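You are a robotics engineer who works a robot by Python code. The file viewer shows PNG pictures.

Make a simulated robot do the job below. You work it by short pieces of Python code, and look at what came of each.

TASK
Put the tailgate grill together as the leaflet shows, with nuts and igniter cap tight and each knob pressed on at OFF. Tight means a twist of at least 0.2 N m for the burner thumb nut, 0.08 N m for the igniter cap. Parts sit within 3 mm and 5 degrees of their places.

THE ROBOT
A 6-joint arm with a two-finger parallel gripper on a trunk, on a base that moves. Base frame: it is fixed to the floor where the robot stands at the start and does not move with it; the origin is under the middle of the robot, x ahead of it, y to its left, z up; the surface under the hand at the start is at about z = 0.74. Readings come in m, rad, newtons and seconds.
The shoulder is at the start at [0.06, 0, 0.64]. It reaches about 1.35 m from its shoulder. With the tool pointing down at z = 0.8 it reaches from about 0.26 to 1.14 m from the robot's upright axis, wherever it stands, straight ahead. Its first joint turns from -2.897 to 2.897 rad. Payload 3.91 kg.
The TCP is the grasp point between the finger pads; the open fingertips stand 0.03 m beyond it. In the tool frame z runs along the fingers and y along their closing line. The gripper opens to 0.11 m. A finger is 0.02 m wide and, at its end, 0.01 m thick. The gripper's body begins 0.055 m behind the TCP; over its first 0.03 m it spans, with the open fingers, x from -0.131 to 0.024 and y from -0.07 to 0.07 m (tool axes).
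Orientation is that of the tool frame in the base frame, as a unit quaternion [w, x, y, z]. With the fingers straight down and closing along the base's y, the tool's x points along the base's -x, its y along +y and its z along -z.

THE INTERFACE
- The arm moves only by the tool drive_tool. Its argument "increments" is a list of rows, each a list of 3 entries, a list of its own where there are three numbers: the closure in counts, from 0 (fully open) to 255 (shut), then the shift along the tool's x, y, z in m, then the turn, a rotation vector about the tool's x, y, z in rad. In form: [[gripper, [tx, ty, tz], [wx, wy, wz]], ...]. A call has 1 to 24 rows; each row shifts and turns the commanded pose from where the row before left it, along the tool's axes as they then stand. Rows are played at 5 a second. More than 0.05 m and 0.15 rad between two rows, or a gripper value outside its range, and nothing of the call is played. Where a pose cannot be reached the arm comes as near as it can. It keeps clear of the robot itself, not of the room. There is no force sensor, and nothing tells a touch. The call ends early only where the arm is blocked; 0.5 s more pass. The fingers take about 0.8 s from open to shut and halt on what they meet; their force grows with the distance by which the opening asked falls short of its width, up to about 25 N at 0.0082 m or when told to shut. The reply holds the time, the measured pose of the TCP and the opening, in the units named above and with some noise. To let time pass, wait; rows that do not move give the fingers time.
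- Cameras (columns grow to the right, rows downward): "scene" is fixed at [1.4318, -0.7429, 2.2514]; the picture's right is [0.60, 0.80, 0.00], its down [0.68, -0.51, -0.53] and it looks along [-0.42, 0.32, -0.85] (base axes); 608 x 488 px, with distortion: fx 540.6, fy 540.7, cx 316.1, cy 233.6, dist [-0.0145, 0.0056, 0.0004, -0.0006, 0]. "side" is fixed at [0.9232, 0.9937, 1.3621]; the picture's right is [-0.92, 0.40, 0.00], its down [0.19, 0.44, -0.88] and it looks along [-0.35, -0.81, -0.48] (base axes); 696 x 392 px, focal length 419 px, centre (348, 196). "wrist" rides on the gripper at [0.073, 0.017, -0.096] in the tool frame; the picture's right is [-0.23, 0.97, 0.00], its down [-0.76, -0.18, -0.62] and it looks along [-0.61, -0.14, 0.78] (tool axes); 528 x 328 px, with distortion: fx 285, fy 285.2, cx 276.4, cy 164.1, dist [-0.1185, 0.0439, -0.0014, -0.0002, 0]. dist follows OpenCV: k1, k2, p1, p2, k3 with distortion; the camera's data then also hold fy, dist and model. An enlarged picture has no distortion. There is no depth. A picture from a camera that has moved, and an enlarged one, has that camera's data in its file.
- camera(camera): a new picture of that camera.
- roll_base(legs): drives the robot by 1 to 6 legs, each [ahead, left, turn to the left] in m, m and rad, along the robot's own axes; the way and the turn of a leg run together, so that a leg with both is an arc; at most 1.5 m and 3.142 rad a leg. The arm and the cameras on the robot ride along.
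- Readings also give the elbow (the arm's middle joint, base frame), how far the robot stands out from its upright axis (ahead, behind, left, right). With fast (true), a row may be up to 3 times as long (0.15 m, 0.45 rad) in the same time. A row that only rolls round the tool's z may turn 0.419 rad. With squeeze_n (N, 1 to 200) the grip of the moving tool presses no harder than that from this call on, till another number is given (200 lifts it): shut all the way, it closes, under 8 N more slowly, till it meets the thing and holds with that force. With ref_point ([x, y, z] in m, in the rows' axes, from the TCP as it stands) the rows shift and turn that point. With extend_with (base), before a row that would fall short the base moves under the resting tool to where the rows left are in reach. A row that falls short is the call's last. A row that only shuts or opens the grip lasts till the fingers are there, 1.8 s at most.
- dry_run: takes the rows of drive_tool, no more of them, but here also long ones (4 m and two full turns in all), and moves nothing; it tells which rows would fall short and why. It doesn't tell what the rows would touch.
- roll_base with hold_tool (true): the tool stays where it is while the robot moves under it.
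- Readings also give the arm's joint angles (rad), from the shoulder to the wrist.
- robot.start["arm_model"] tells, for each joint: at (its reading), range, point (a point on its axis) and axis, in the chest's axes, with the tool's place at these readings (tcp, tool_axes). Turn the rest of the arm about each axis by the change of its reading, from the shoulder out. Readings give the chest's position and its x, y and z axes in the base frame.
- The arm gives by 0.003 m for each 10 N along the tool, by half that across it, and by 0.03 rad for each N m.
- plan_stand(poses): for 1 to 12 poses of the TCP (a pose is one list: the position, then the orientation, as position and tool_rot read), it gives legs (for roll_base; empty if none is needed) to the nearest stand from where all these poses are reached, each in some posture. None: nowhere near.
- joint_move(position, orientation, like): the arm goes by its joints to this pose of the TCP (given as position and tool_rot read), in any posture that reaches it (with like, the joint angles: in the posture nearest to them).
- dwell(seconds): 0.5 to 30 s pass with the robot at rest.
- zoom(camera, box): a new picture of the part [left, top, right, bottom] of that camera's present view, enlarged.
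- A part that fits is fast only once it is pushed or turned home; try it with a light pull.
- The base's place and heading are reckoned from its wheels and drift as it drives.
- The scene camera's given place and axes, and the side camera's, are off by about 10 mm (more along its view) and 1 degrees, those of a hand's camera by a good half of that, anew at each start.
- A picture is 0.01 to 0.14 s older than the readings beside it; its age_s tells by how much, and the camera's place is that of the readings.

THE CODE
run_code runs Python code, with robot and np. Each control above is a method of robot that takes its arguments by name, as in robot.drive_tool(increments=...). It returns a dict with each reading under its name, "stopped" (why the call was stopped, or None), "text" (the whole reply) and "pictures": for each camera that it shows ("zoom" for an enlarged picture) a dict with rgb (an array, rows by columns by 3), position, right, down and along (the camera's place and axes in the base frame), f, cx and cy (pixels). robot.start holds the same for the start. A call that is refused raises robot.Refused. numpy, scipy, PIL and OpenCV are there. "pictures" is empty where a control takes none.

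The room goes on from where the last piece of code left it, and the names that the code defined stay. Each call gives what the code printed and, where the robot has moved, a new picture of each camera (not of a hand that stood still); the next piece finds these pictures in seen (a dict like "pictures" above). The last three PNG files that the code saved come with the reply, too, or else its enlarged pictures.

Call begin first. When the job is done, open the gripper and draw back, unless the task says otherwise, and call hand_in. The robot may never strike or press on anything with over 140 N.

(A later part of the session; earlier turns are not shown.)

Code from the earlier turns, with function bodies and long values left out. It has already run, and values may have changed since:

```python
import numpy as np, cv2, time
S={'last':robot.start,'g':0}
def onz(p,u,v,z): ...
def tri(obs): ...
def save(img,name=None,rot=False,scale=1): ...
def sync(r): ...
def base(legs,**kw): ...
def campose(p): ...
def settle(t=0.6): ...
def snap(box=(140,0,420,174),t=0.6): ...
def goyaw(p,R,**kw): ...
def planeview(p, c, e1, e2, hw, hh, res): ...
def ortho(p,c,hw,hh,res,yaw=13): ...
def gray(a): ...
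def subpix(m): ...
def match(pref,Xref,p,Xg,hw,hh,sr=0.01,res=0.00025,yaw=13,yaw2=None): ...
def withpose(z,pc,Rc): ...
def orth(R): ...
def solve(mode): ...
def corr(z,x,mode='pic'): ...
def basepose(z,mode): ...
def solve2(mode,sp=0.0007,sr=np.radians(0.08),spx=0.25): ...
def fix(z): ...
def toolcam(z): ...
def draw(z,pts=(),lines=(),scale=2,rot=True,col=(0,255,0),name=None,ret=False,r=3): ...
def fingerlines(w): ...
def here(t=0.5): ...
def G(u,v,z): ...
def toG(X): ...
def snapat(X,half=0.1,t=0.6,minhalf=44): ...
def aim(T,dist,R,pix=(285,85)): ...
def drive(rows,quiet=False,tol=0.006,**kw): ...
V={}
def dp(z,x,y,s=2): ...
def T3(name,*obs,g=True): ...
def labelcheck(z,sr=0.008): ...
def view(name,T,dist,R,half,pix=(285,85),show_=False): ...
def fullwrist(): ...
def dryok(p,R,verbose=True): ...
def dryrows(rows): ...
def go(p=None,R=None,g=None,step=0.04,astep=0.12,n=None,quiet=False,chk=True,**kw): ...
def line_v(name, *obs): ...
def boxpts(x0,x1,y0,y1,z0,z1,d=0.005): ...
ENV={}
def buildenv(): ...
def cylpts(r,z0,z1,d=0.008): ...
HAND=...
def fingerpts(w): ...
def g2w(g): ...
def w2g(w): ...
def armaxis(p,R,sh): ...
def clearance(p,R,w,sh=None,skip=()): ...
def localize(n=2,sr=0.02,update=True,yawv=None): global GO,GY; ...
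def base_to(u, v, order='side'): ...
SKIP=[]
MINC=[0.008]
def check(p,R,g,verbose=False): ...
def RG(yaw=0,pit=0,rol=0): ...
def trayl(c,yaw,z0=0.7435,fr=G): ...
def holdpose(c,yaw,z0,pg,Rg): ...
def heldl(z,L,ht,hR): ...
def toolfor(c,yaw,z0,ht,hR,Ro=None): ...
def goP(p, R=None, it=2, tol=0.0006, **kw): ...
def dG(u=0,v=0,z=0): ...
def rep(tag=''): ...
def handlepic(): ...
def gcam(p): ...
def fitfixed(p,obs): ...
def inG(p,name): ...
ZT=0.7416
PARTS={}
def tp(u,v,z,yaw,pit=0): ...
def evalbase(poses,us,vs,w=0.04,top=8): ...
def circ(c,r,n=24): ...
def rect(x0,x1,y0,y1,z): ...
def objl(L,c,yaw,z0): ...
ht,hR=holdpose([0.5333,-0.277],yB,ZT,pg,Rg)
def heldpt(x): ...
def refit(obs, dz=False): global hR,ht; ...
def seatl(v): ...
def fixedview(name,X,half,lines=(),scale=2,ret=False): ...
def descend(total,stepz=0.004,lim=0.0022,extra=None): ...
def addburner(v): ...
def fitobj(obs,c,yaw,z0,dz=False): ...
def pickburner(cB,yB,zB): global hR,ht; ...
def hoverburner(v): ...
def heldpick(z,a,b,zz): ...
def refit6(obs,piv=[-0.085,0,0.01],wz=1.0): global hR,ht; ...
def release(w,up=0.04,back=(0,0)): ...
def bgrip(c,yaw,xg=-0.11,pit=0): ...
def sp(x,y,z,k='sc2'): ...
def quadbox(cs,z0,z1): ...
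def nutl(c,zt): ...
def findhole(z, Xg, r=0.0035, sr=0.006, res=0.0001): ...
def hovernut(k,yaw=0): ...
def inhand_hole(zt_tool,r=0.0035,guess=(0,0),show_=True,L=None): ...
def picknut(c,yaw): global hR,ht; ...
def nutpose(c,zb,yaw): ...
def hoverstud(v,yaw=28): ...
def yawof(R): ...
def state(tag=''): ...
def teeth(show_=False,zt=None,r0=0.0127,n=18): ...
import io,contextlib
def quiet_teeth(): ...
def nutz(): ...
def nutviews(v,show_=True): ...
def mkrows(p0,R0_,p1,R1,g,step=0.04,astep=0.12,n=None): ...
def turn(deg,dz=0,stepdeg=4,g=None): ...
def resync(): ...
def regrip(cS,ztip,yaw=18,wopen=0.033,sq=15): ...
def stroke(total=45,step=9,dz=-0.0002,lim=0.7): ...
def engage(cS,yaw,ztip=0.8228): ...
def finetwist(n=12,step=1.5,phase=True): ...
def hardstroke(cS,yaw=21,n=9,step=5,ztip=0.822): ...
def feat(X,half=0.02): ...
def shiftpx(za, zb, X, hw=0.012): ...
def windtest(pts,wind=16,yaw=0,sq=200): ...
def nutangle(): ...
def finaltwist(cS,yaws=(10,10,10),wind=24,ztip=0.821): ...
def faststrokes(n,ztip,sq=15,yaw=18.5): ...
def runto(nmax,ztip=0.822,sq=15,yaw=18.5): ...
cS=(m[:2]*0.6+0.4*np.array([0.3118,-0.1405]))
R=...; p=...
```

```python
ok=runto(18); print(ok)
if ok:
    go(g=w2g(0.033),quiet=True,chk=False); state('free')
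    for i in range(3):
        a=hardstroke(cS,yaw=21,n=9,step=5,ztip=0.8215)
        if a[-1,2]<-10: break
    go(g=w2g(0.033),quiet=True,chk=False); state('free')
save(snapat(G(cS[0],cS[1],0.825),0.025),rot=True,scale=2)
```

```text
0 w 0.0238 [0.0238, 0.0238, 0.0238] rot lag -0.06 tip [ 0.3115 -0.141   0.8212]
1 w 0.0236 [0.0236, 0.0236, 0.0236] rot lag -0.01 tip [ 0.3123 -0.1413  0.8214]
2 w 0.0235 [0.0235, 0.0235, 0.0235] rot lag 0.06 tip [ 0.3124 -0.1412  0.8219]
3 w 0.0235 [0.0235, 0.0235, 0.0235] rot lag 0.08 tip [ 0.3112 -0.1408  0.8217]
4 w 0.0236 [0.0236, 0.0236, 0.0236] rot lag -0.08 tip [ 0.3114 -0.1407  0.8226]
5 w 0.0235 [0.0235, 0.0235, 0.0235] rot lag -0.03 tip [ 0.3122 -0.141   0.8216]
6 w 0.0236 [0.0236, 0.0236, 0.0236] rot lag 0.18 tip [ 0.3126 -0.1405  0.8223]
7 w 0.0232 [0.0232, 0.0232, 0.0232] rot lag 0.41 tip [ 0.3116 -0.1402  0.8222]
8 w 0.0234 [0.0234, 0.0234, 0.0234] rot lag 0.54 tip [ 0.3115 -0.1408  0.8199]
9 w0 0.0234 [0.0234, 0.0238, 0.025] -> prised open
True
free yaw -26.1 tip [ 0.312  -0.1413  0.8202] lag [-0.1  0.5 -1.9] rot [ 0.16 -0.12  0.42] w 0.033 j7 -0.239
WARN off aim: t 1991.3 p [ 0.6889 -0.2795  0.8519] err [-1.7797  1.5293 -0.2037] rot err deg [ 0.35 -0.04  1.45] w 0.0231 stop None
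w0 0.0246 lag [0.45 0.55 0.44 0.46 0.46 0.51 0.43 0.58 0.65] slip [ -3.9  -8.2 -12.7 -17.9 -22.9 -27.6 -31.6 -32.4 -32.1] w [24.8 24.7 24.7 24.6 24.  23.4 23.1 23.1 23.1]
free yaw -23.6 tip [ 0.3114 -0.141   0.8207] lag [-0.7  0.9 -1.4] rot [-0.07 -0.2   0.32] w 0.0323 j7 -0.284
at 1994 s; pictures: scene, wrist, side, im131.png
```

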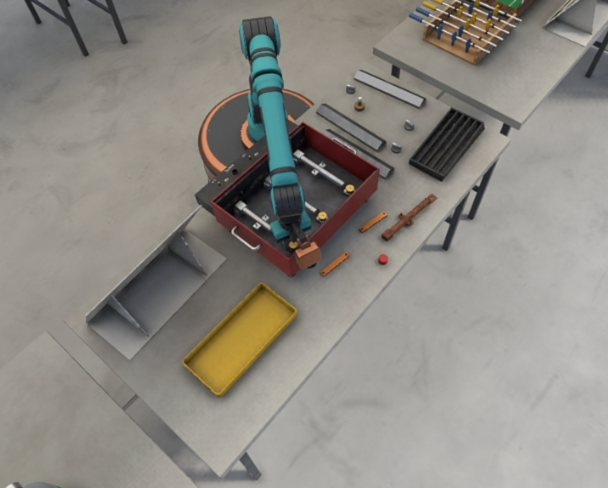

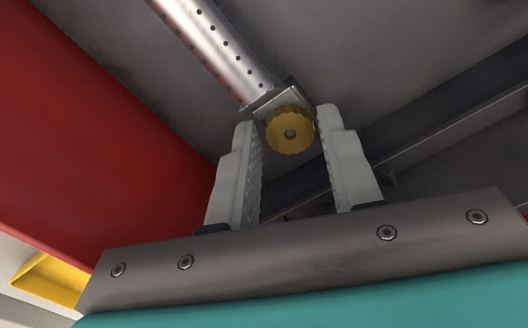

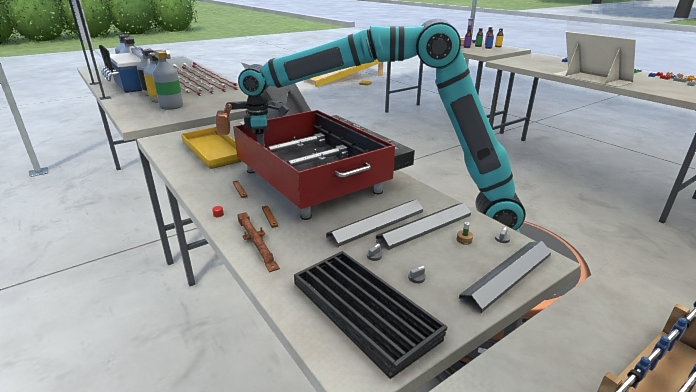

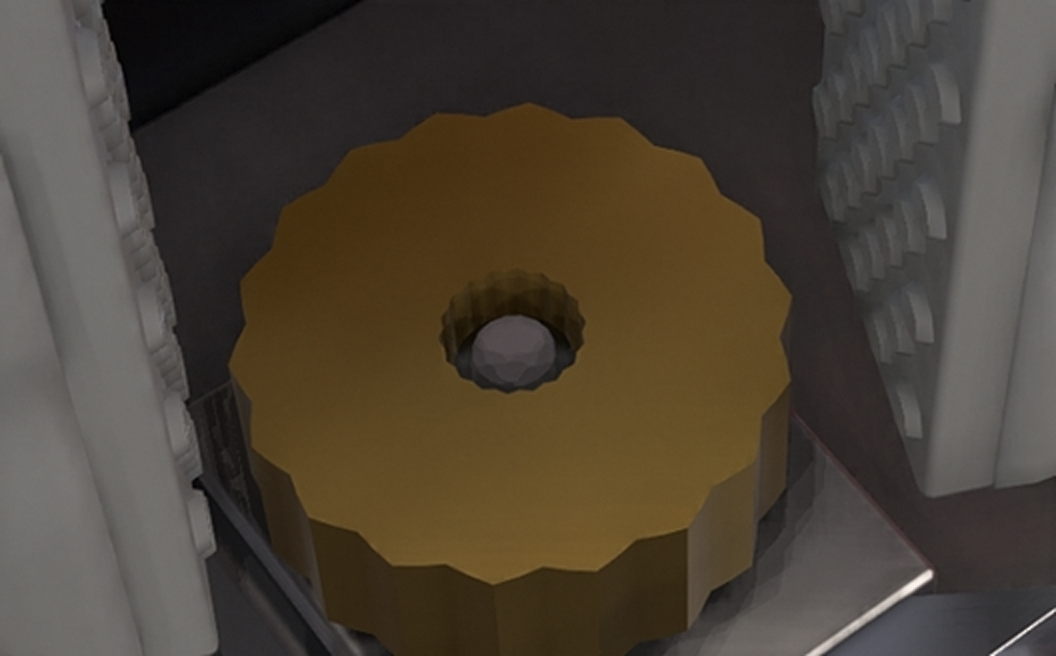

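```python
for i in range(4):
    a=hardstroke(cS,yaw=21,n=9,step=5,ztip=0.8215)
    if a[-1,2]<-15 and a[0,3]<0.0242: break
go(g=w2g(0.033),quiet=True,chk=False); state('free')
save(snapat(G(cS[0],cS[1],0.825),0.025),rot=True,scale=2)
```

```text
WARN off aim: t 2000.0 p [ 0.6887 -0.2793  0.8516] err [-1.8509  2.0662  0.0963] rot err deg [ 0.15 -0.1   1.28] w 0.0233 stop None
WARN off aim: t 2001.9 p [ 0.6887 -0.2792  0.8516] err [-1.8509  2.1662  0.0963] rot err deg [ 0.14 -0.1   1.18] w 0.0233 stop None
WARN off aim: t 2003.7 p [ 0.6886 -0.2791  0.8515] err [-1.9509  2.2662 -0.0037] rot err deg [ 0.36 -0.07  1.47] w 0.0233 stop None
WARN off aim: t 2005.5 p [ 0.6886 -0.2791  0.8515] err [-1.9509  2.2662 -0.0037] rot err deg [ 0.26 -0.21  1.23] w 0.0233 stop None
WARN off aim: t 2007.3 p [ 0.6887 -0.279   0.8515] err [-1.8509  2.3662 -0.0037] rot err deg [0.22 0.12 1.35] w 0.0233 stop None
WARN off aim: t 2013.0 p [ 0.6885 -0.279   0.8504] err [-2.0509  2.3662 -1.1037] rot err deg [ 0.12 -0.13  1.17] w 0.0233 stop None
WARN off aim: t 2014.8 p [ 0.6901 -0.2798  0.8514] err [-0.4509  1.5662 -0.1037] rot err deg [ 0.22 -0.26  1.45] w 0.0238 stop None
w0 0.0233 lag [0.77 0.72 0.76 0.69 0.7  0.68 0.55 0.48 0.84] slip [-0.1 -0.2 -0.3 -0.6 -0.8 -1.  -1.  -1.2 -4.4] w [23.3 23.3 23.3 23.3 23.3 23.3 23.3 23.3 23.8]
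WARN off aim: t 2021.7 p [ 0.6901 -0.2803  0.8507] err [-0.6613  0.6714 -1.5037] rot err deg [ 0.15 -0.1   1.39] w 0.0243 stop None
WARN off aim: t 2023.6 p [ 0.6896 -0.2805  0.8508] err [-1.1613  0.4714 -1.4037] rot err deg [ 0.31 -0.3   1.18] w 0.0247 stop None
WARN off aim: t 2025.3 p [ 0.6896 -0.2805  0.8508] err [-1.1613  0.4714 -1.4037] rot err deg [ 0.29 -0.31  1.35] w 0.0252 stop None
WARN off aim: t 2036.8 p [ 0.6896 -0.2789  0.8515] err [-1.1613  2.0714 -0.7037] rot err deg [ 0.11 -0.14  1.21] w 0.0234 stop None
w0 0.0239 lag [1.   0.72 0.94 0.59 0.53 0.38 0.5  0.58 0.64] slip [ -3.5  -7.6 -11.8 -17.  -21.7 -26.8 -31.7 -36.8 -40.5] w [24.3 24.7 25.2 25.2 25.1 24.3 24.  23.4 23.4]
WARN off aim: t 2043.2 p [ 0.6892 -0.2797  0.8517] err [-1.5613  1.2714 -0.5037] rot err deg [ 0.26 -0.07  1.53] w 0.0237 stop None
WARN off aim: t 2045.2 p [ 0.6892 -0.2796  0.8516] err [-1.5613  1.3714 -0.6037] rot err deg [ 0.08 -0.35  1.18] w 0.0244 stop None
WARN off aim: t 2047.0 p [ 0.6907 -0.2794  0.851 ] err [-0.0613  1.5714 -1.2037] rot err deg [ 0.38 -0.18  1.58] w 0.0246 stop None
WARN off aim: t 2049.0 p [ 0.6906 -0.2794  0.851 ] err [-0.1613  1.5714 -1.2037] rot err deg [ 0.26 -0.21  1.1 ] w 0.0247 stop None
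w0 0.0236 lag [1.01 0.79 1.08 0.65 0.78 0.72 0.49 0.7  0.79] slip [ -3.3  -7.2 -11.  -15.9 -20.3 -25.1 -30.4 -35.3 -40.2] w [23.7 24.4 24.6 24.7 24.8 24.7 24.6 24.  23.4]
free yaw -23.1 tip [ 0.3116 -0.1415  0.8207] lag [-0.7  0.2 -1.5] rot [ 0.32 -0.17  0.81] w 0.0325 j7 -0.293
at 2061 s; pictures: scene, wrist, side, im132.png
```

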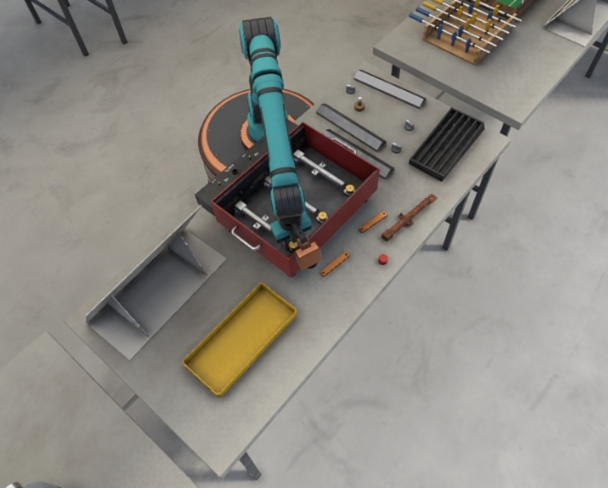

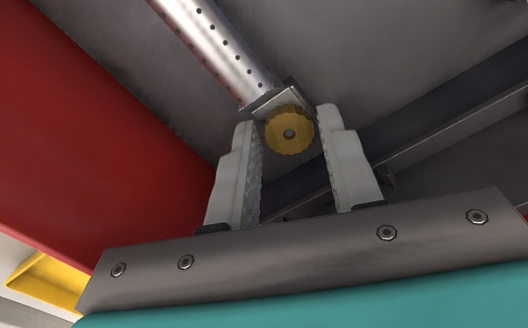

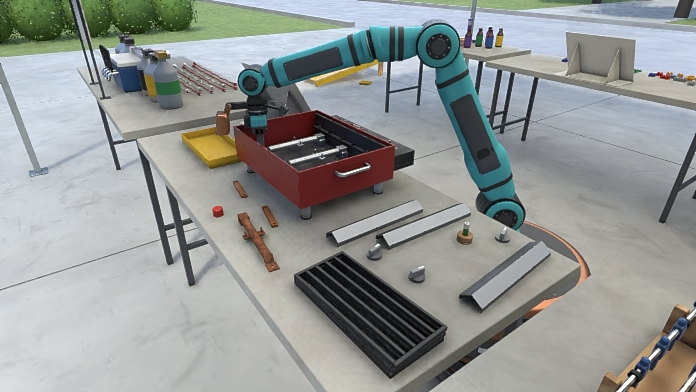

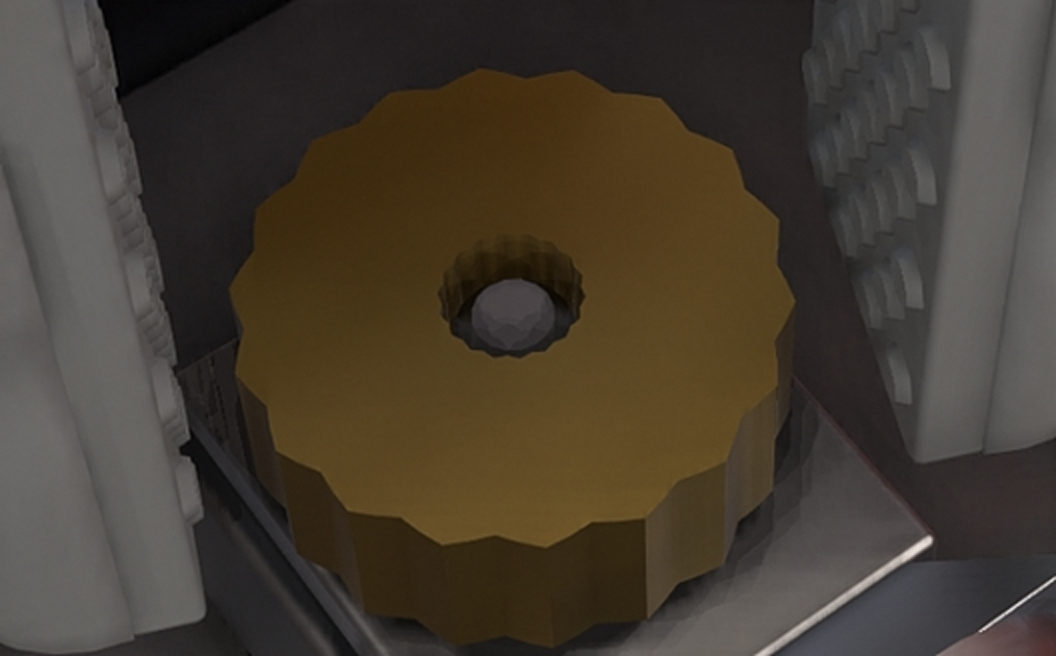

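```python
with contextlib.redirect_stdout(io.StringIO()) as b:
    finaltwist(cS,yaws=(17,14),wind=24,ztip=0.821)
print('\n'.join(l for l in b.getvalue().split('\n') if not l.startswith('WARN')))
state()
go(S['p']+dG(0,0,0.03),step=0.01,quiet=True,chk=False)
go(S['p']+dG(0,0,0.12),step=0.04,quiet=True,chk=False)
SKIP[:]=[]; MINC[0]=0.006
resync(); resync()
for v in (0.14,0,-0.14):
    a=np.radians(np.arange(0,360,15)); ENV['nut%d'%round(v*100)]=np.array([[0.3115+r*np.cos(t),v-0.0005+r*np.sin(t),z] for t in a for r in (0.0133,0.007) for z in (0.818,0.823,0.8285)])
buildenv()
```

```text
yaw 17 w0 0.0236 [0.0239, 0.0244, 0.0247, 0.0248] nut advanced 3.9 deg
yaw 14 w0 0.0235 [0.0238, 0.0244, 0.0248, 0.0253] nut advanced 3.4 deg

 yaw -9.5 tip [ 0.3114 -0.1404  0.821 ] lag [-0.7  0.9 -0.4] rot [ 0.05 -0.15  0.54] w 0.0332 j7 -0.527
resync [-1.5  0.9 -1.3] [ 0.21 -0.1   0.4 ] spread [1.9 0.5 0.7] [0.08 0.24 0.26]
resync [ 0.3 -0.5  1.2] [ 0.04 -0.06  0.08] spread [-1.  -1.  -0.2] [0.18 0.17 0.02]
at 2096 s; pictures: scene, wrist, side, 4316_zoom.png, 4333_zoom.png, 4334_zoom.png
```

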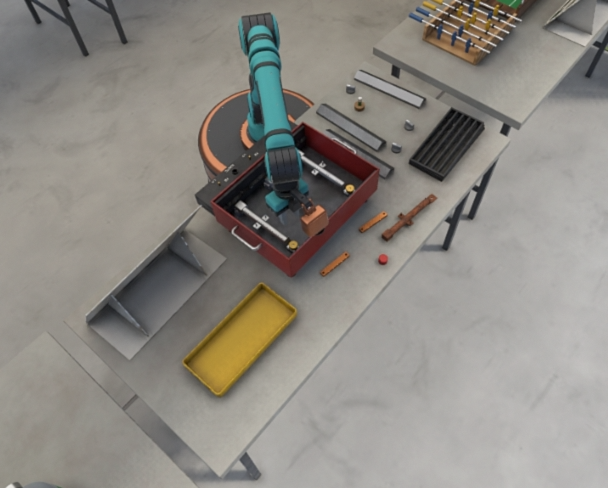

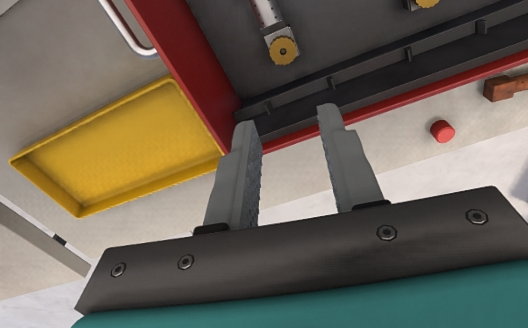

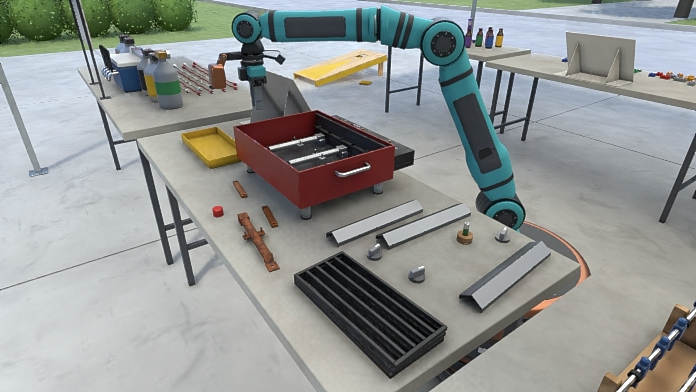

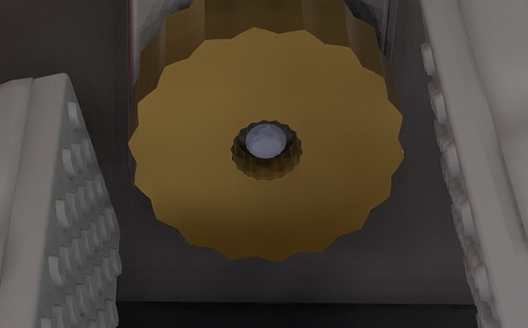

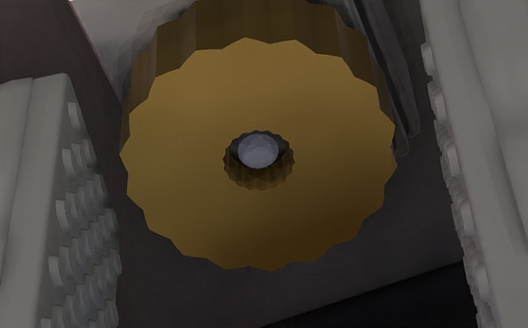

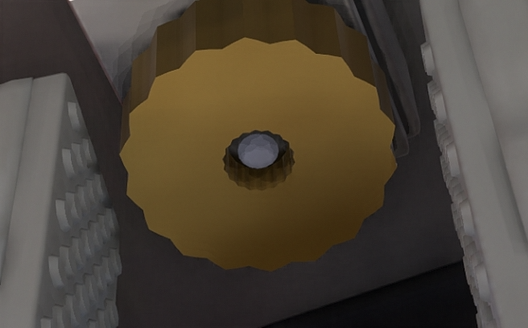

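```python
for k,P in HAND.items(): print(k,P.min(0).round(4),P.max(0).round(4),len(P))
print(PARTS)
go([S['p'][0],S['p'][1],1.0],quiet=True)
R=RG(60); T=G(0.427,-0.072,0.747)
p=aim(T,0.34,R,pix=(285,70)); print(toG(p)); go(p,R,quiet=True); V['s1a']=snapat(T,0.09); save(V['s1a'],rot=True,scale=2)
```

```text
body [-0.046 -0.062 -0.16 ] [ 0.04   0.062 -0.055] 2776
orange [-0.135 -0.037 -0.155] [ 0.     0.037 -0.053] 2144
cam [ 0.03  -0.01  -0.155] [ 0.107  0.04  -0.095] 1390
{'A_head': array([ 0.2115, -0.7033,  0.764 ]), 'A_tab': array([ 0.432 , -0.7027,  0.745 ]), 'B_head': array([ 0.5385, -0.4086,  0.764 ]), 'B_tab': array([ 0.5388, -0.634 ,  0.745 ]), 'C_head': array([ 0.5131, -0.0556,  0.764 ]), 'C_tab': array([ 0.5346, -0.2806,  0.745 ]), 'nut1': array([0.4125, 0.3369, 0.7552]), 'nut2': array([0.5522, 0.4226, 0.7552]), 'nut3': array([0.5559, 0.6147, 0.7552]), 'cap': array([0.5363, 0.0277, 0.765 ]), 'strip1': array([ 0.4267, -0.0715,  0.745 ]), 'strip2': array([0.4236, 0.1341, 0.745 ]), 'knob1': array([0.2988, 0.4378, 0.749 ]), 'knob2': array([0.2711, 0.5574, 0.749 ]), 'knob3': array([-0.0195,  0.5741,  0.749 ]), 'batt': array([0.064 , 0.5221, 0.795 ]), 'grate': array([0.4336, 0.5546, 0.78  ]), 'tent1': array([0.2167, 0.3262, 0.76  ]), 'tent2': array([0.1074, 0.4136, 0.76  ]), 'tent3': array([0.0978, 0.6684, 0.76  ]), 'rusty': array([0.5087, 0.2118, 0.76  ])}
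[ 0.4059 -0.1     0.9615]
at 2100 s; pictures: scene, wrist, side, im133.png
```

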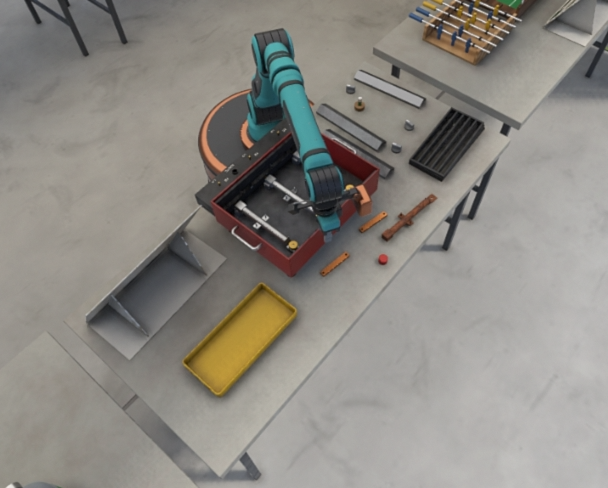

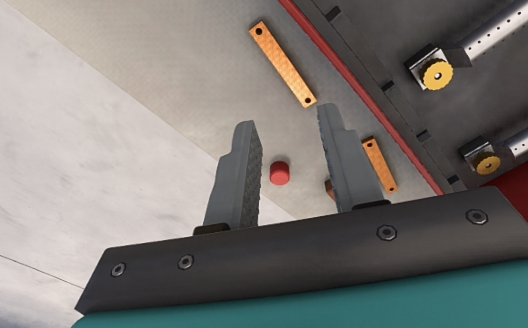

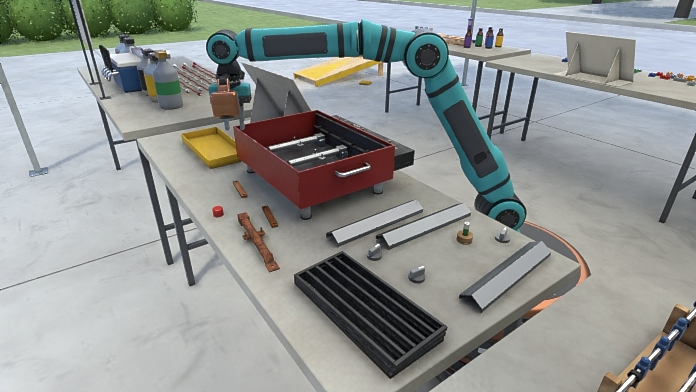

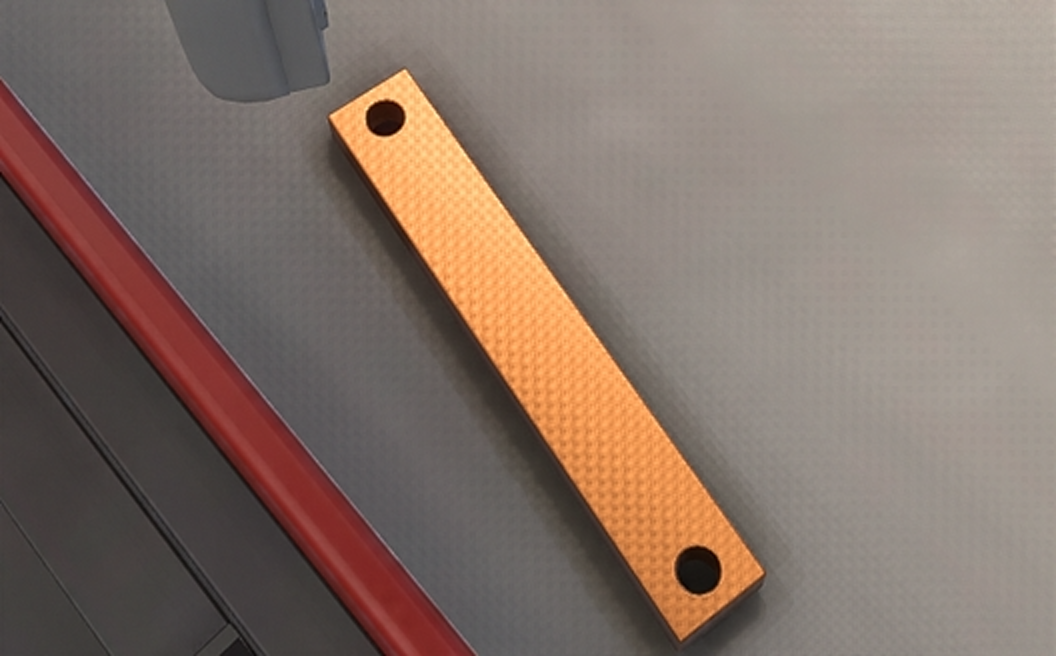

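```python
R=RG(10,0); T=G(0.427,-0.072,0.747)
R=RG(100,10); p=aim(T,0.33,R,pix=(285,70)); print(toG(p)); go(p,R,quiet=True); V['s1b']=snapat(T,0.11); save(V['s1b'],rot=True,scale=2)
T=G(0.424,0.134,0.747)
p=aim(T,0.33,R,pix=(285,70)); print(toG(p)); go(p,R,quiet=True); V['s2b']=snapat(T,0.11); save(V['s2b'],rot=True,scale=2)
R=RG(55,-8); p=aim(T,0.34,R,pix=(285,60)); print(toG(p)); go(p,R,quiet=True); V['s2a']=snapat(T,0.10); save(V['s2a'],rot=True,scale=2)
```

```text
[ 0.4349 -0.1381  0.9436]
[0.4319 0.0679 0.9436]
[0.4256 0.1398 0.9663]
at 2108 s; pictures: scene, wrist, side, im134.png, im135.png, im136.png
```

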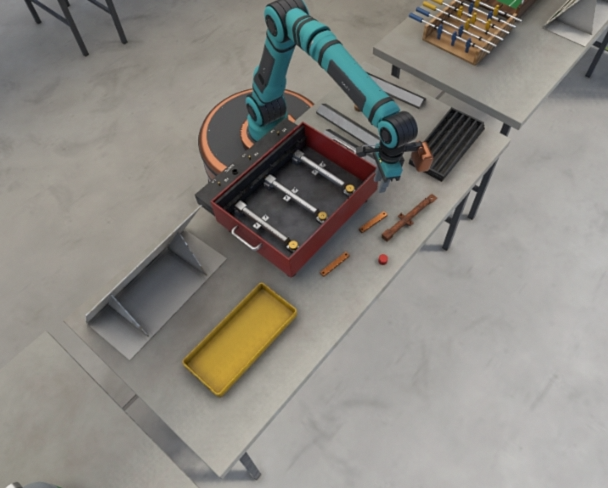

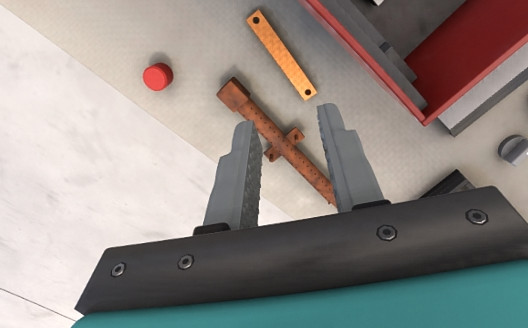

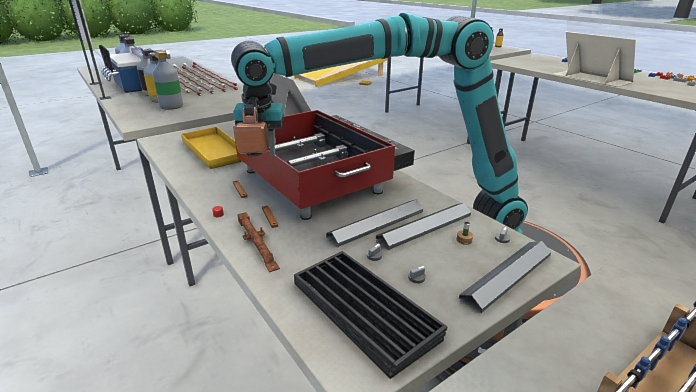

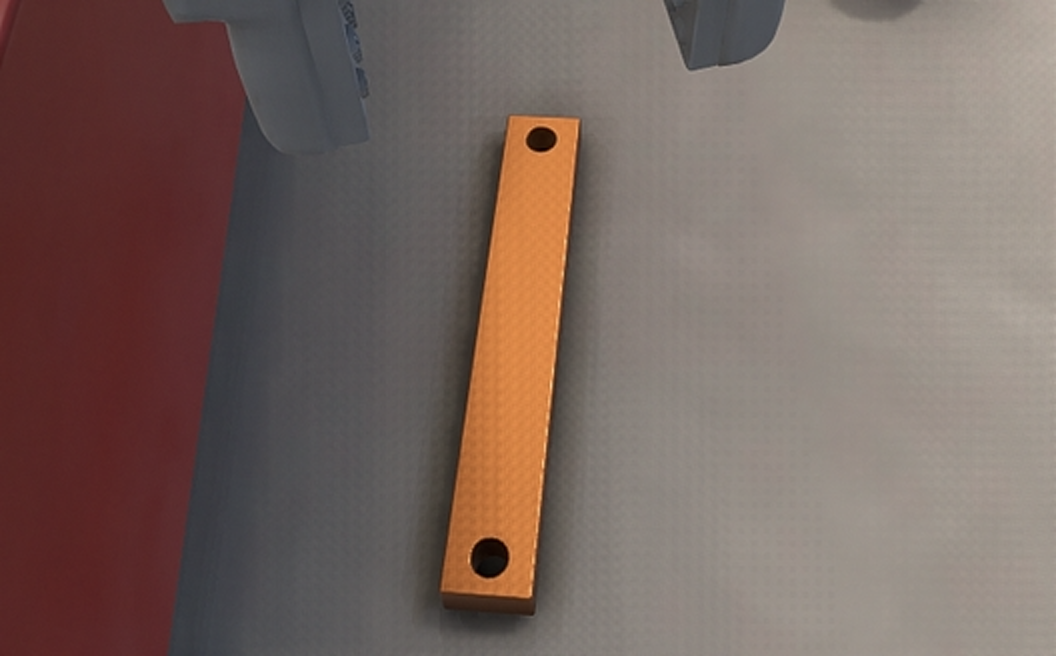

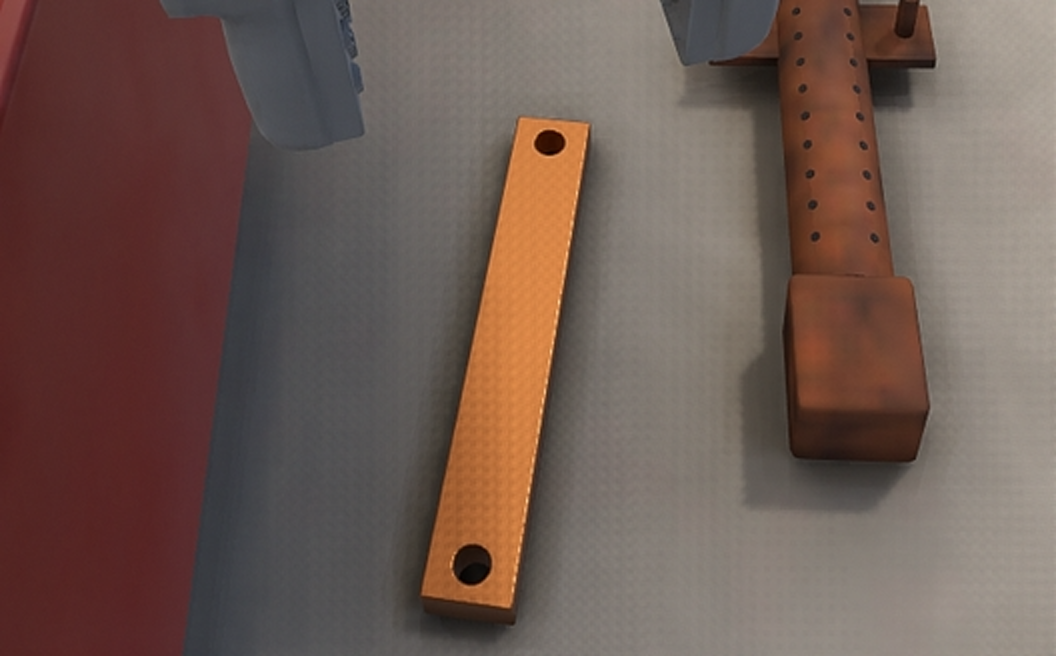

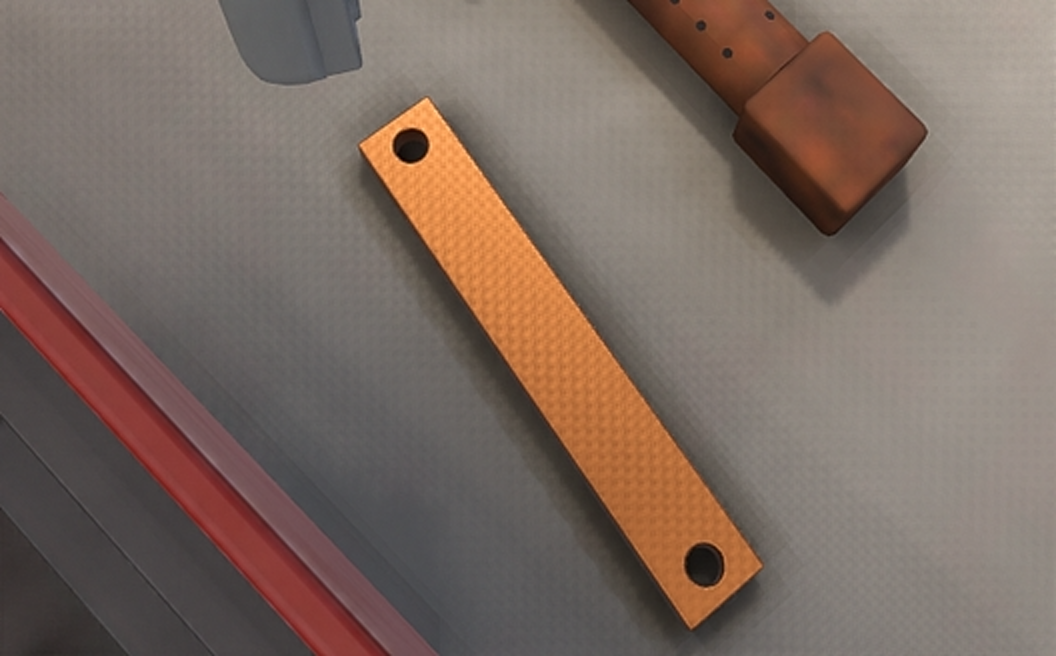

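```python
a1=T3('s1 far',('s1a',385,118),('s1b',541,139)); b1=T3('s1 near',('s1a',698,570),('s1b',489,557))
a2=T3('s2 far',('s2a',411,145),('s2b',549,142)); b2=T3('s2 near',('s2a',704,564),('s2b',472,564))
T3('c',('s1a',764,571),('s1b',531,597));T3('c',('s1a',681,642),('s1b',442,593));T3('c',('s1a',329,118),('s1b',508,116));T3('c',('s1a',405,69),('s1b',580,118))
for k,(x,y) in (('s1b',(535,615)),('s2b',(516,624))): print(toG(onz(*dp(V[k],x,y),ZT)))
for k,pts in (('s1a',[(385,118),(698,570)]),('s1b',[(541,139),(489,557)]),('s2a',[(411,145),(704,564)]),('s2b',[(549,142),(472,564)])):
    for zt in (0.7476,):
        A,B=[toG(onz(*dp(V[k],*q),zt)) for q in pts]; print(k,zt,A,B,'len %.4f'%np.linalg.norm(A-B),'yaw %.1f'%np.degrees(np.arctan2(*(A-B)[1::-1])),'c',(A+B)/2)
print(ENV['walls'].max(0),ENV['walls'].min(0))
```

```text
s1 far [ 0.432  -0.026   0.7469] res mm [0.6 0.6]
s1 near [ 0.4179 -0.1234  0.7472] res mm [0.6 0.6]
s2 far [0.431  0.1746 0.7524] res mm [0.3 0.3]
s2 near [0.4117 0.0801 0.7519] res mm [0.4 0.4]
c [ 0.4258 -0.1309  0.7464] res mm [0.7 0.7]
c [ 0.4086 -0.1287  0.7455] res mm [0.5 0.5]
c [ 0.4241 -0.0188  0.7476] res mm [0.6 0.6]
c [ 0.4418 -0.0202  0.7463] res mm [0.4 0.4]
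[ 0.4257 -0.133   0.7416]
[0.4196 0.0728 0.7416]
s1a 0.7476 [ 0.4323 -0.0258  0.7476] [ 0.4182 -0.123   0.7476] len 0.0982 yaw 81.8 c [ 0.4253 -0.0744  0.7476]
s1b 0.7476 [ 0.4316 -0.027   0.7476] [ 0.4175 -0.124   0.7476] len 0.0980 yaw 81.7 c [ 0.4246 -0.0755  0.7476]
s2a 0.7476 [0.4315 0.1757 0.7476] [0.4118 0.0798 0.7476] len 0.0979 yaw 78.4 c [0.4216 0.1277 0.7476]
s2b 0.7476 [0.4312 0.1783 0.7476] [0.4118 0.082  0.7476] len 0.0982 yaw 78.6 c [0.4215 0.1301 0.7476]
[0.37  0.217 0.898] [ 0.044 -0.217  0.785]
at 2108 s; pictures: none, as the robot has not moved
```

```python
for q in [(790,277),(910,278),(930,412),(797,412)]: print(toG(onz(*dp(V['s2b'],*q),0.7656)))
for q in [(792,458),(918,461),(710,65),(935,67)]: print(toG(onz(*dp(V['s2b'],*q),ZT+0.001)))
T3('head c',('s2a',830,235),('s2b',792,458)); T3('head c',('s2a',928,133),('s2b',930,412));T3('head c',('s2a',828,32),('s2b',910,278)); T3('head c',('s2a',735,133),('s2b',790,277))
print(ENV['rusty'].min(0),ENV['rusty'].max(0))
STR={'1':(np.array([0.4250,-0.0750]),81.8),'2':(np.array([0.4215,0.1290]),78.5)}
for k,(c,y) in STR.items():
    for yaw in (y,85,90):
        for off in (0.02,0.025,0.03):
            n=np.array([np.sin(np.radians(yaw)),-np.cos(np.radians(yaw))]); cc=c+n*off; w=2*(off+0.009+0.004)
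            p,R=tp(cc[0],cc[1],0.7435,yaw); print(k,yaw,off,round(w,3),[x for x in clearance(p,R,w) if x[2]!='table'][:4])
```

```text
[0.4799 0.1272 0.7656]
[0.5044 0.1249 0.7656]
[0.5015 0.0965 0.7656]
[0.4762 0.0985 0.7656]
[0.477  0.0998 0.7426]
[0.5022 0.0973 0.7426]
[0.4736 0.2021 0.7426]
[0.5305 0.1963 0.7426]
head c [0.4765 0.0985 0.7454] res mm [0.1 0.1]
head c [0.5005 0.0958 0.7663] res mm [0.8 0.8]
head c [0.5033 0.1236 0.7674] res mm [0.6 0.6]
head c [0.4768 0.1256 0.7659] res mm [3.1 3.1]
[0.481  0.0857 0.7416] [0.5376 0.3404 0.7666]
1 81.8 0.02 0.066 [(0.0098, 'body', 'walls'), (0.0137, 'body', 'ledges'), (0.02, 'cam', 'walls'), (0.0225, 'fingers', 'walls')]
1 81.8 0.025 0.076 [(0.0146, 'body', 'walls'), (0.0186, 'body', 'ledges'), (0.0225, 'fingers', 'walls'), (0.0249, 'cam', 'walls')]
1 81.8 0.03 0.086 [(0.0195, 'body', 'walls'), (0.0225, 'fingers', 'walls'), (0.0235, 'body', 'ledges'), (0.0265, 'fingers', 'ledges')]
1 85 0.02 0.066 [(0.0108, 'body', 'walls'), (0.0148, 'body', 'ledges'), (0.023, 'fingers', 'walls'), (0.0258, 'cam', 'walls')]
1 85 0.025 0.076 [(0.0158, 'body', 'walls'), (0.0198, 'body', 'ledges'), (0.023, 'fingers', 'walls'), (0.027, 'fingers', 'ledges')]
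1 85 0.03 0.086 [(0.0208, 'body', 'walls'), (0.023, 'fingers', 'walls'), (0.0248, 'body', 'ledges'), (0.027, 'fingers', 'ledges')]
1 90 0.02 0.066 [(0.013, 'body', 'walls'), (0.017, 'body', 'ledges'), (0.024, 'fingers', 'walls'), (0.028, 'fingers', 'floor')]
1 90 0.025 0.076 [(0.018, 'body', 'walls'), (0.022, 'body', 'ledges'), (0.024, 'fingers', 'walls'), (0.028, 'fingers', 'floor')]
1 90 0.03 0.086 [(0.023, 'body', 'walls'), (0.024, 'fingers', 'walls'), (0.027, 'body', 'ledges'), (0.028, 'fingers', 'floor')]
2 78.5 0.02 0.066 [(0.0052, 'body', 'walls'), (0.0086, 'fingers', 'rusty'), (0.0091, 'body', 'ledges'), (0.0107, 'cam', 'walls')]
2 78.5 0.025 0.076 [(0.0016, 'fingers', 'rusty'), (0.0099, 'body', 'walls'), (0.0139, 'body', 'ledges'), (0.0155, 'cam', 'walls')]
2 78.5 0.03 0.086 [(0.0007, 'fingers', 'rusty'), (0.0148, 'body', 'walls'), (0.0186, 'fingers', 'walls'), (0.0188, 'body', 'ledges')]
2 85 0.02 0.066 [(0.0073, 'body', 'walls'), (0.0084, 'fingers', 'rusty'), (0.0113, 'body', 'ledges'), (0.0195, 'fingers', 'walls')]
2 85 0.025 0.076 [(0.0018, 'fingers', 'rusty'), (0.0123, 'body', 'walls'), (0.0163, 'body', 'ledges'), (0.0195, 'fingers', 'walls')]
2 85 0.03 0.086 [(0.0007, 'fingers', 'rusty'), (0.0173, 'body', 'walls'), (0.0195, 'fingers', 'walls'), (0.0213, 'body', 'ledges')]
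2 90 0.02 0.066 [(0.0085, 'fingers', 'rusty'), (0.0095, 'body', 'walls'), (0.0135, 'body', 'ledges'), (0.0205, 'fingers', 'walls')]
2 90 0.025 0.076 [(0.0024, 'fingers', 'rusty'), (0.0145, 'body', 'walls'), (0.0185, 'body', 'ledges'), (0.0205, 'fingers', 'walls')]
2 90 0.03 0.086 [(0.0004, 'fingers', 'rusty'), (0.0195, 'body', 'walls'), (0.0205, 'fingers', 'walls'), (0.0235, 'body', 'ledges')]
at 2108 s; pictures: none, as the robot has not moved
```

```python
ENV['rusty']=np.vstack([boxpts(0.476,0.504,0.096,0.127,ZT,0.767,0.003),boxpts(0.484,0.512,0.127,0.34,ZT,0.763,0.003),boxpts(0.473,0.532,0.195,0.215,ZT,0.768,0.003),boxpts(0.50,0.535,0.29,0.345,ZT,0.763,0.003)])
ENV['cap']=boxpts(0.521,0.551,0.013,0.043,ZT,0.766,0.003); buildenv()
go([S['p'][0],S['p'][1],1.0],quiet=True)
ims=[]
for nm,v in (('L',0.07),('R',-0.07)):
    T=G(0.177,v,0.83)
    R=RG(90,0); p,_=tp(0.177,v+0.02,0.915,90); go(p,R,g=w2g(0.08),quiet=True)
    for j,dv in enumerate((-0.049,0.049)):
        z=snapat(G(0.177,v+dv,0.83),0.02); V['p%s%d'%(nm,j)]=z
        ims.append(draw(z,lines=[[G(*x) for x in circ([0.177,v+dv,0.836],0.0015)]],scale=1,ret=True))
save(np.vstack([np.hstack(ims[:2]),np.hstack(ims[2:])]))
ims=[]
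for nm,v in (('R',-0.07),('L',0.07)):
    R=RG(0,0); p,_=tp(0.177+0.0,v,0.915,0); go(p,R,quiet=True)
    for j,dv in enumerate((-0.049,0.049)):
        z=snapat(G(0.177,v+dv,0.83),0.02); V['q%s%d'%(nm,j)]=z
        ims.append(draw(z,lines=[[G(*x) for x in circ([0.177,v+dv,0.836],0.0015)]],scale=1,ret=True))
save(np.vstack([np.hstack(ims[2:]),np.hstack(ims[:2])]))
```

```text
at 2122 s; pictures: scene, wrist, side, im137.png, im138.png
```

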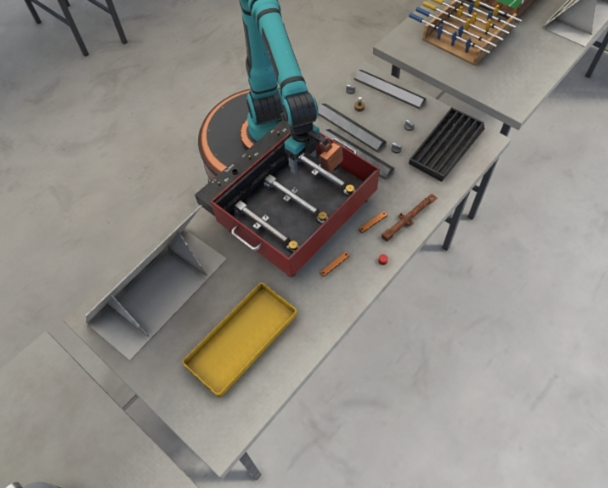

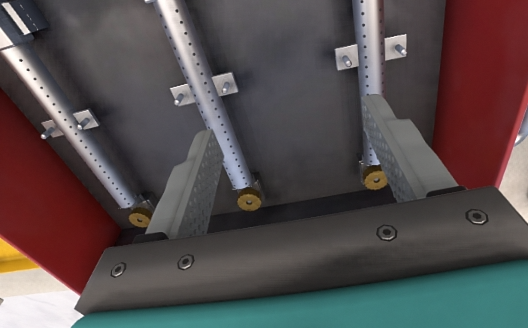

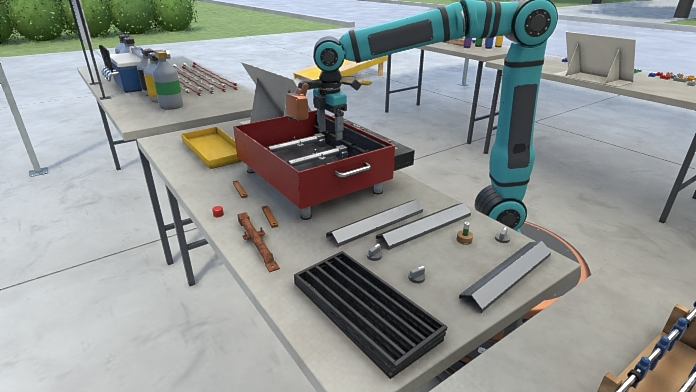

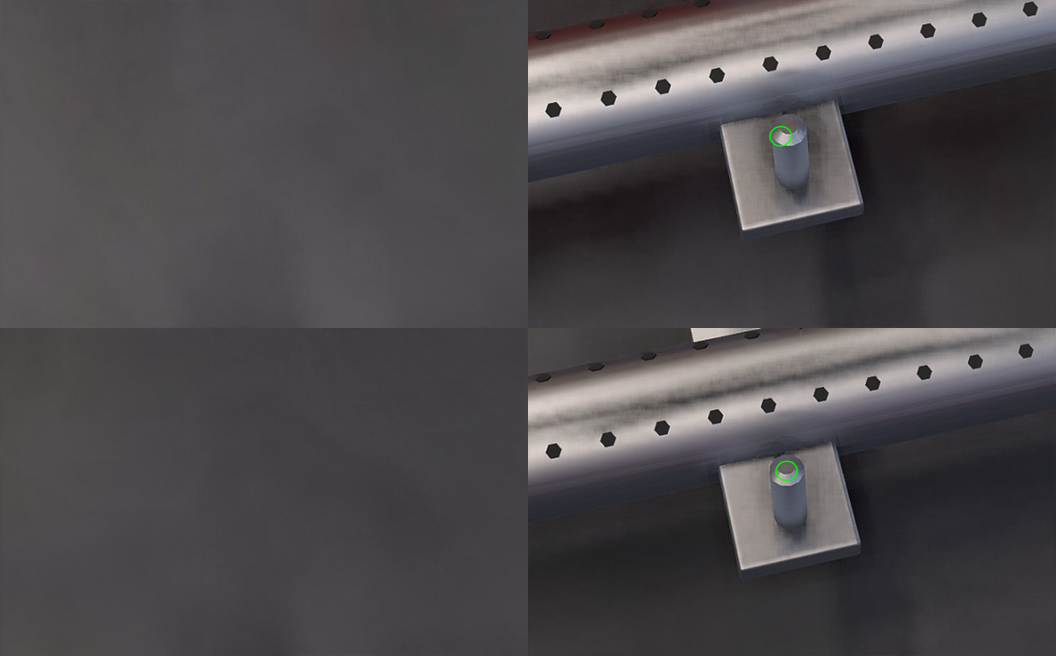

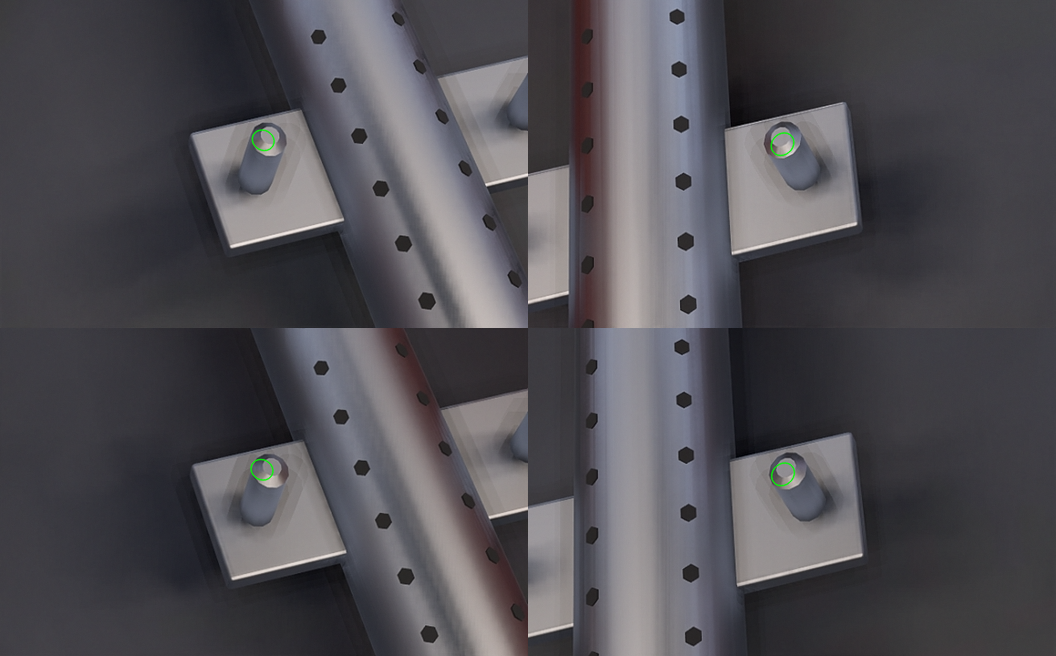

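```python
PIN={}
for k,(x,y) in {'qL0':(268,135),'qL1':(783-528,136),'qR0':(271,467-328),'qR1':(787-528,466-328),'pL1':(789-528,127),'pR1':(787-528,468-328)}.items():
    PIN[k]=toG(onz(*dp(V[k],x,y,s=1),0.836)); print(k,PIN[k])
for a,b,xa,xb in (('qL1','pL1',(783-528,136),(789-528,127)),('qR1','pR1',(787-528,466-328),(787-528,468-328))):
    X,e=tri([dp(V[a],*xa,s=1),dp(V[b],*xb,s=1)]); print(toG(X),e)
c,y=STR['1']; off=0.028; n=np.array([np.sin(np.radians(y)),-np.cos(np.radians(y))]); cc=c+n*off; w=2*(off+0.009+0.006)
p,R=tp(cc[0],cc[1],0.7436,y); print(clearance(p,R,w)[:5])
go([S['p'][0],S['p'][1],0.99],quiet=True); go([p[0],p[1],0.99],R,g=w2g(w),quiet=True)
goP(p+dG(0,0,0.09),step=0.03); MINC[0]=0.005; goP(p+dG(0,0,0.015),step=0.02)
z=fullwrist(); fixedview('side',G(0.40,-0.07,0.82),60)
```

```text
qL0 [0.1775 0.0201 0.836 ]
qL1 [0.178  0.1188 0.836 ]
qR0 [ 0.177  -0.1204  0.836 ]
qR1 [ 0.1779 -0.0217  0.836 ]
pL1 [0.1785 0.12   0.836 ]
pR1 [ 0.1772 -0.0207  0.836 ]
[0.178  0.119  0.8372] [0.0005 0.0005]
[ 0.177  -0.022   0.8385] [0.0001 0.0001]
[(0.002, 'fingers', 'table'), (0.0175, 'body', 'walls'), (0.0205, 'fingers', 'walls'), (0.0215, 'body', 'ledges'), (0.0245, 'fingers', 'ledges')]
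at G [ 0.4527 -0.0798  0.8637] err mm [ 0.  -0.8  0.1] rot [-0.04  0.18  0.04]
  clr (0.0168, 'body', 'walls', 0.29)
at G [ 0.4527 -0.0785  0.7886] err mm [-0.1  0.5 -0. ] rot [0.01 0.16 0.07]
at 2134 s; pictures: scene, wrist, side, im139.png
```

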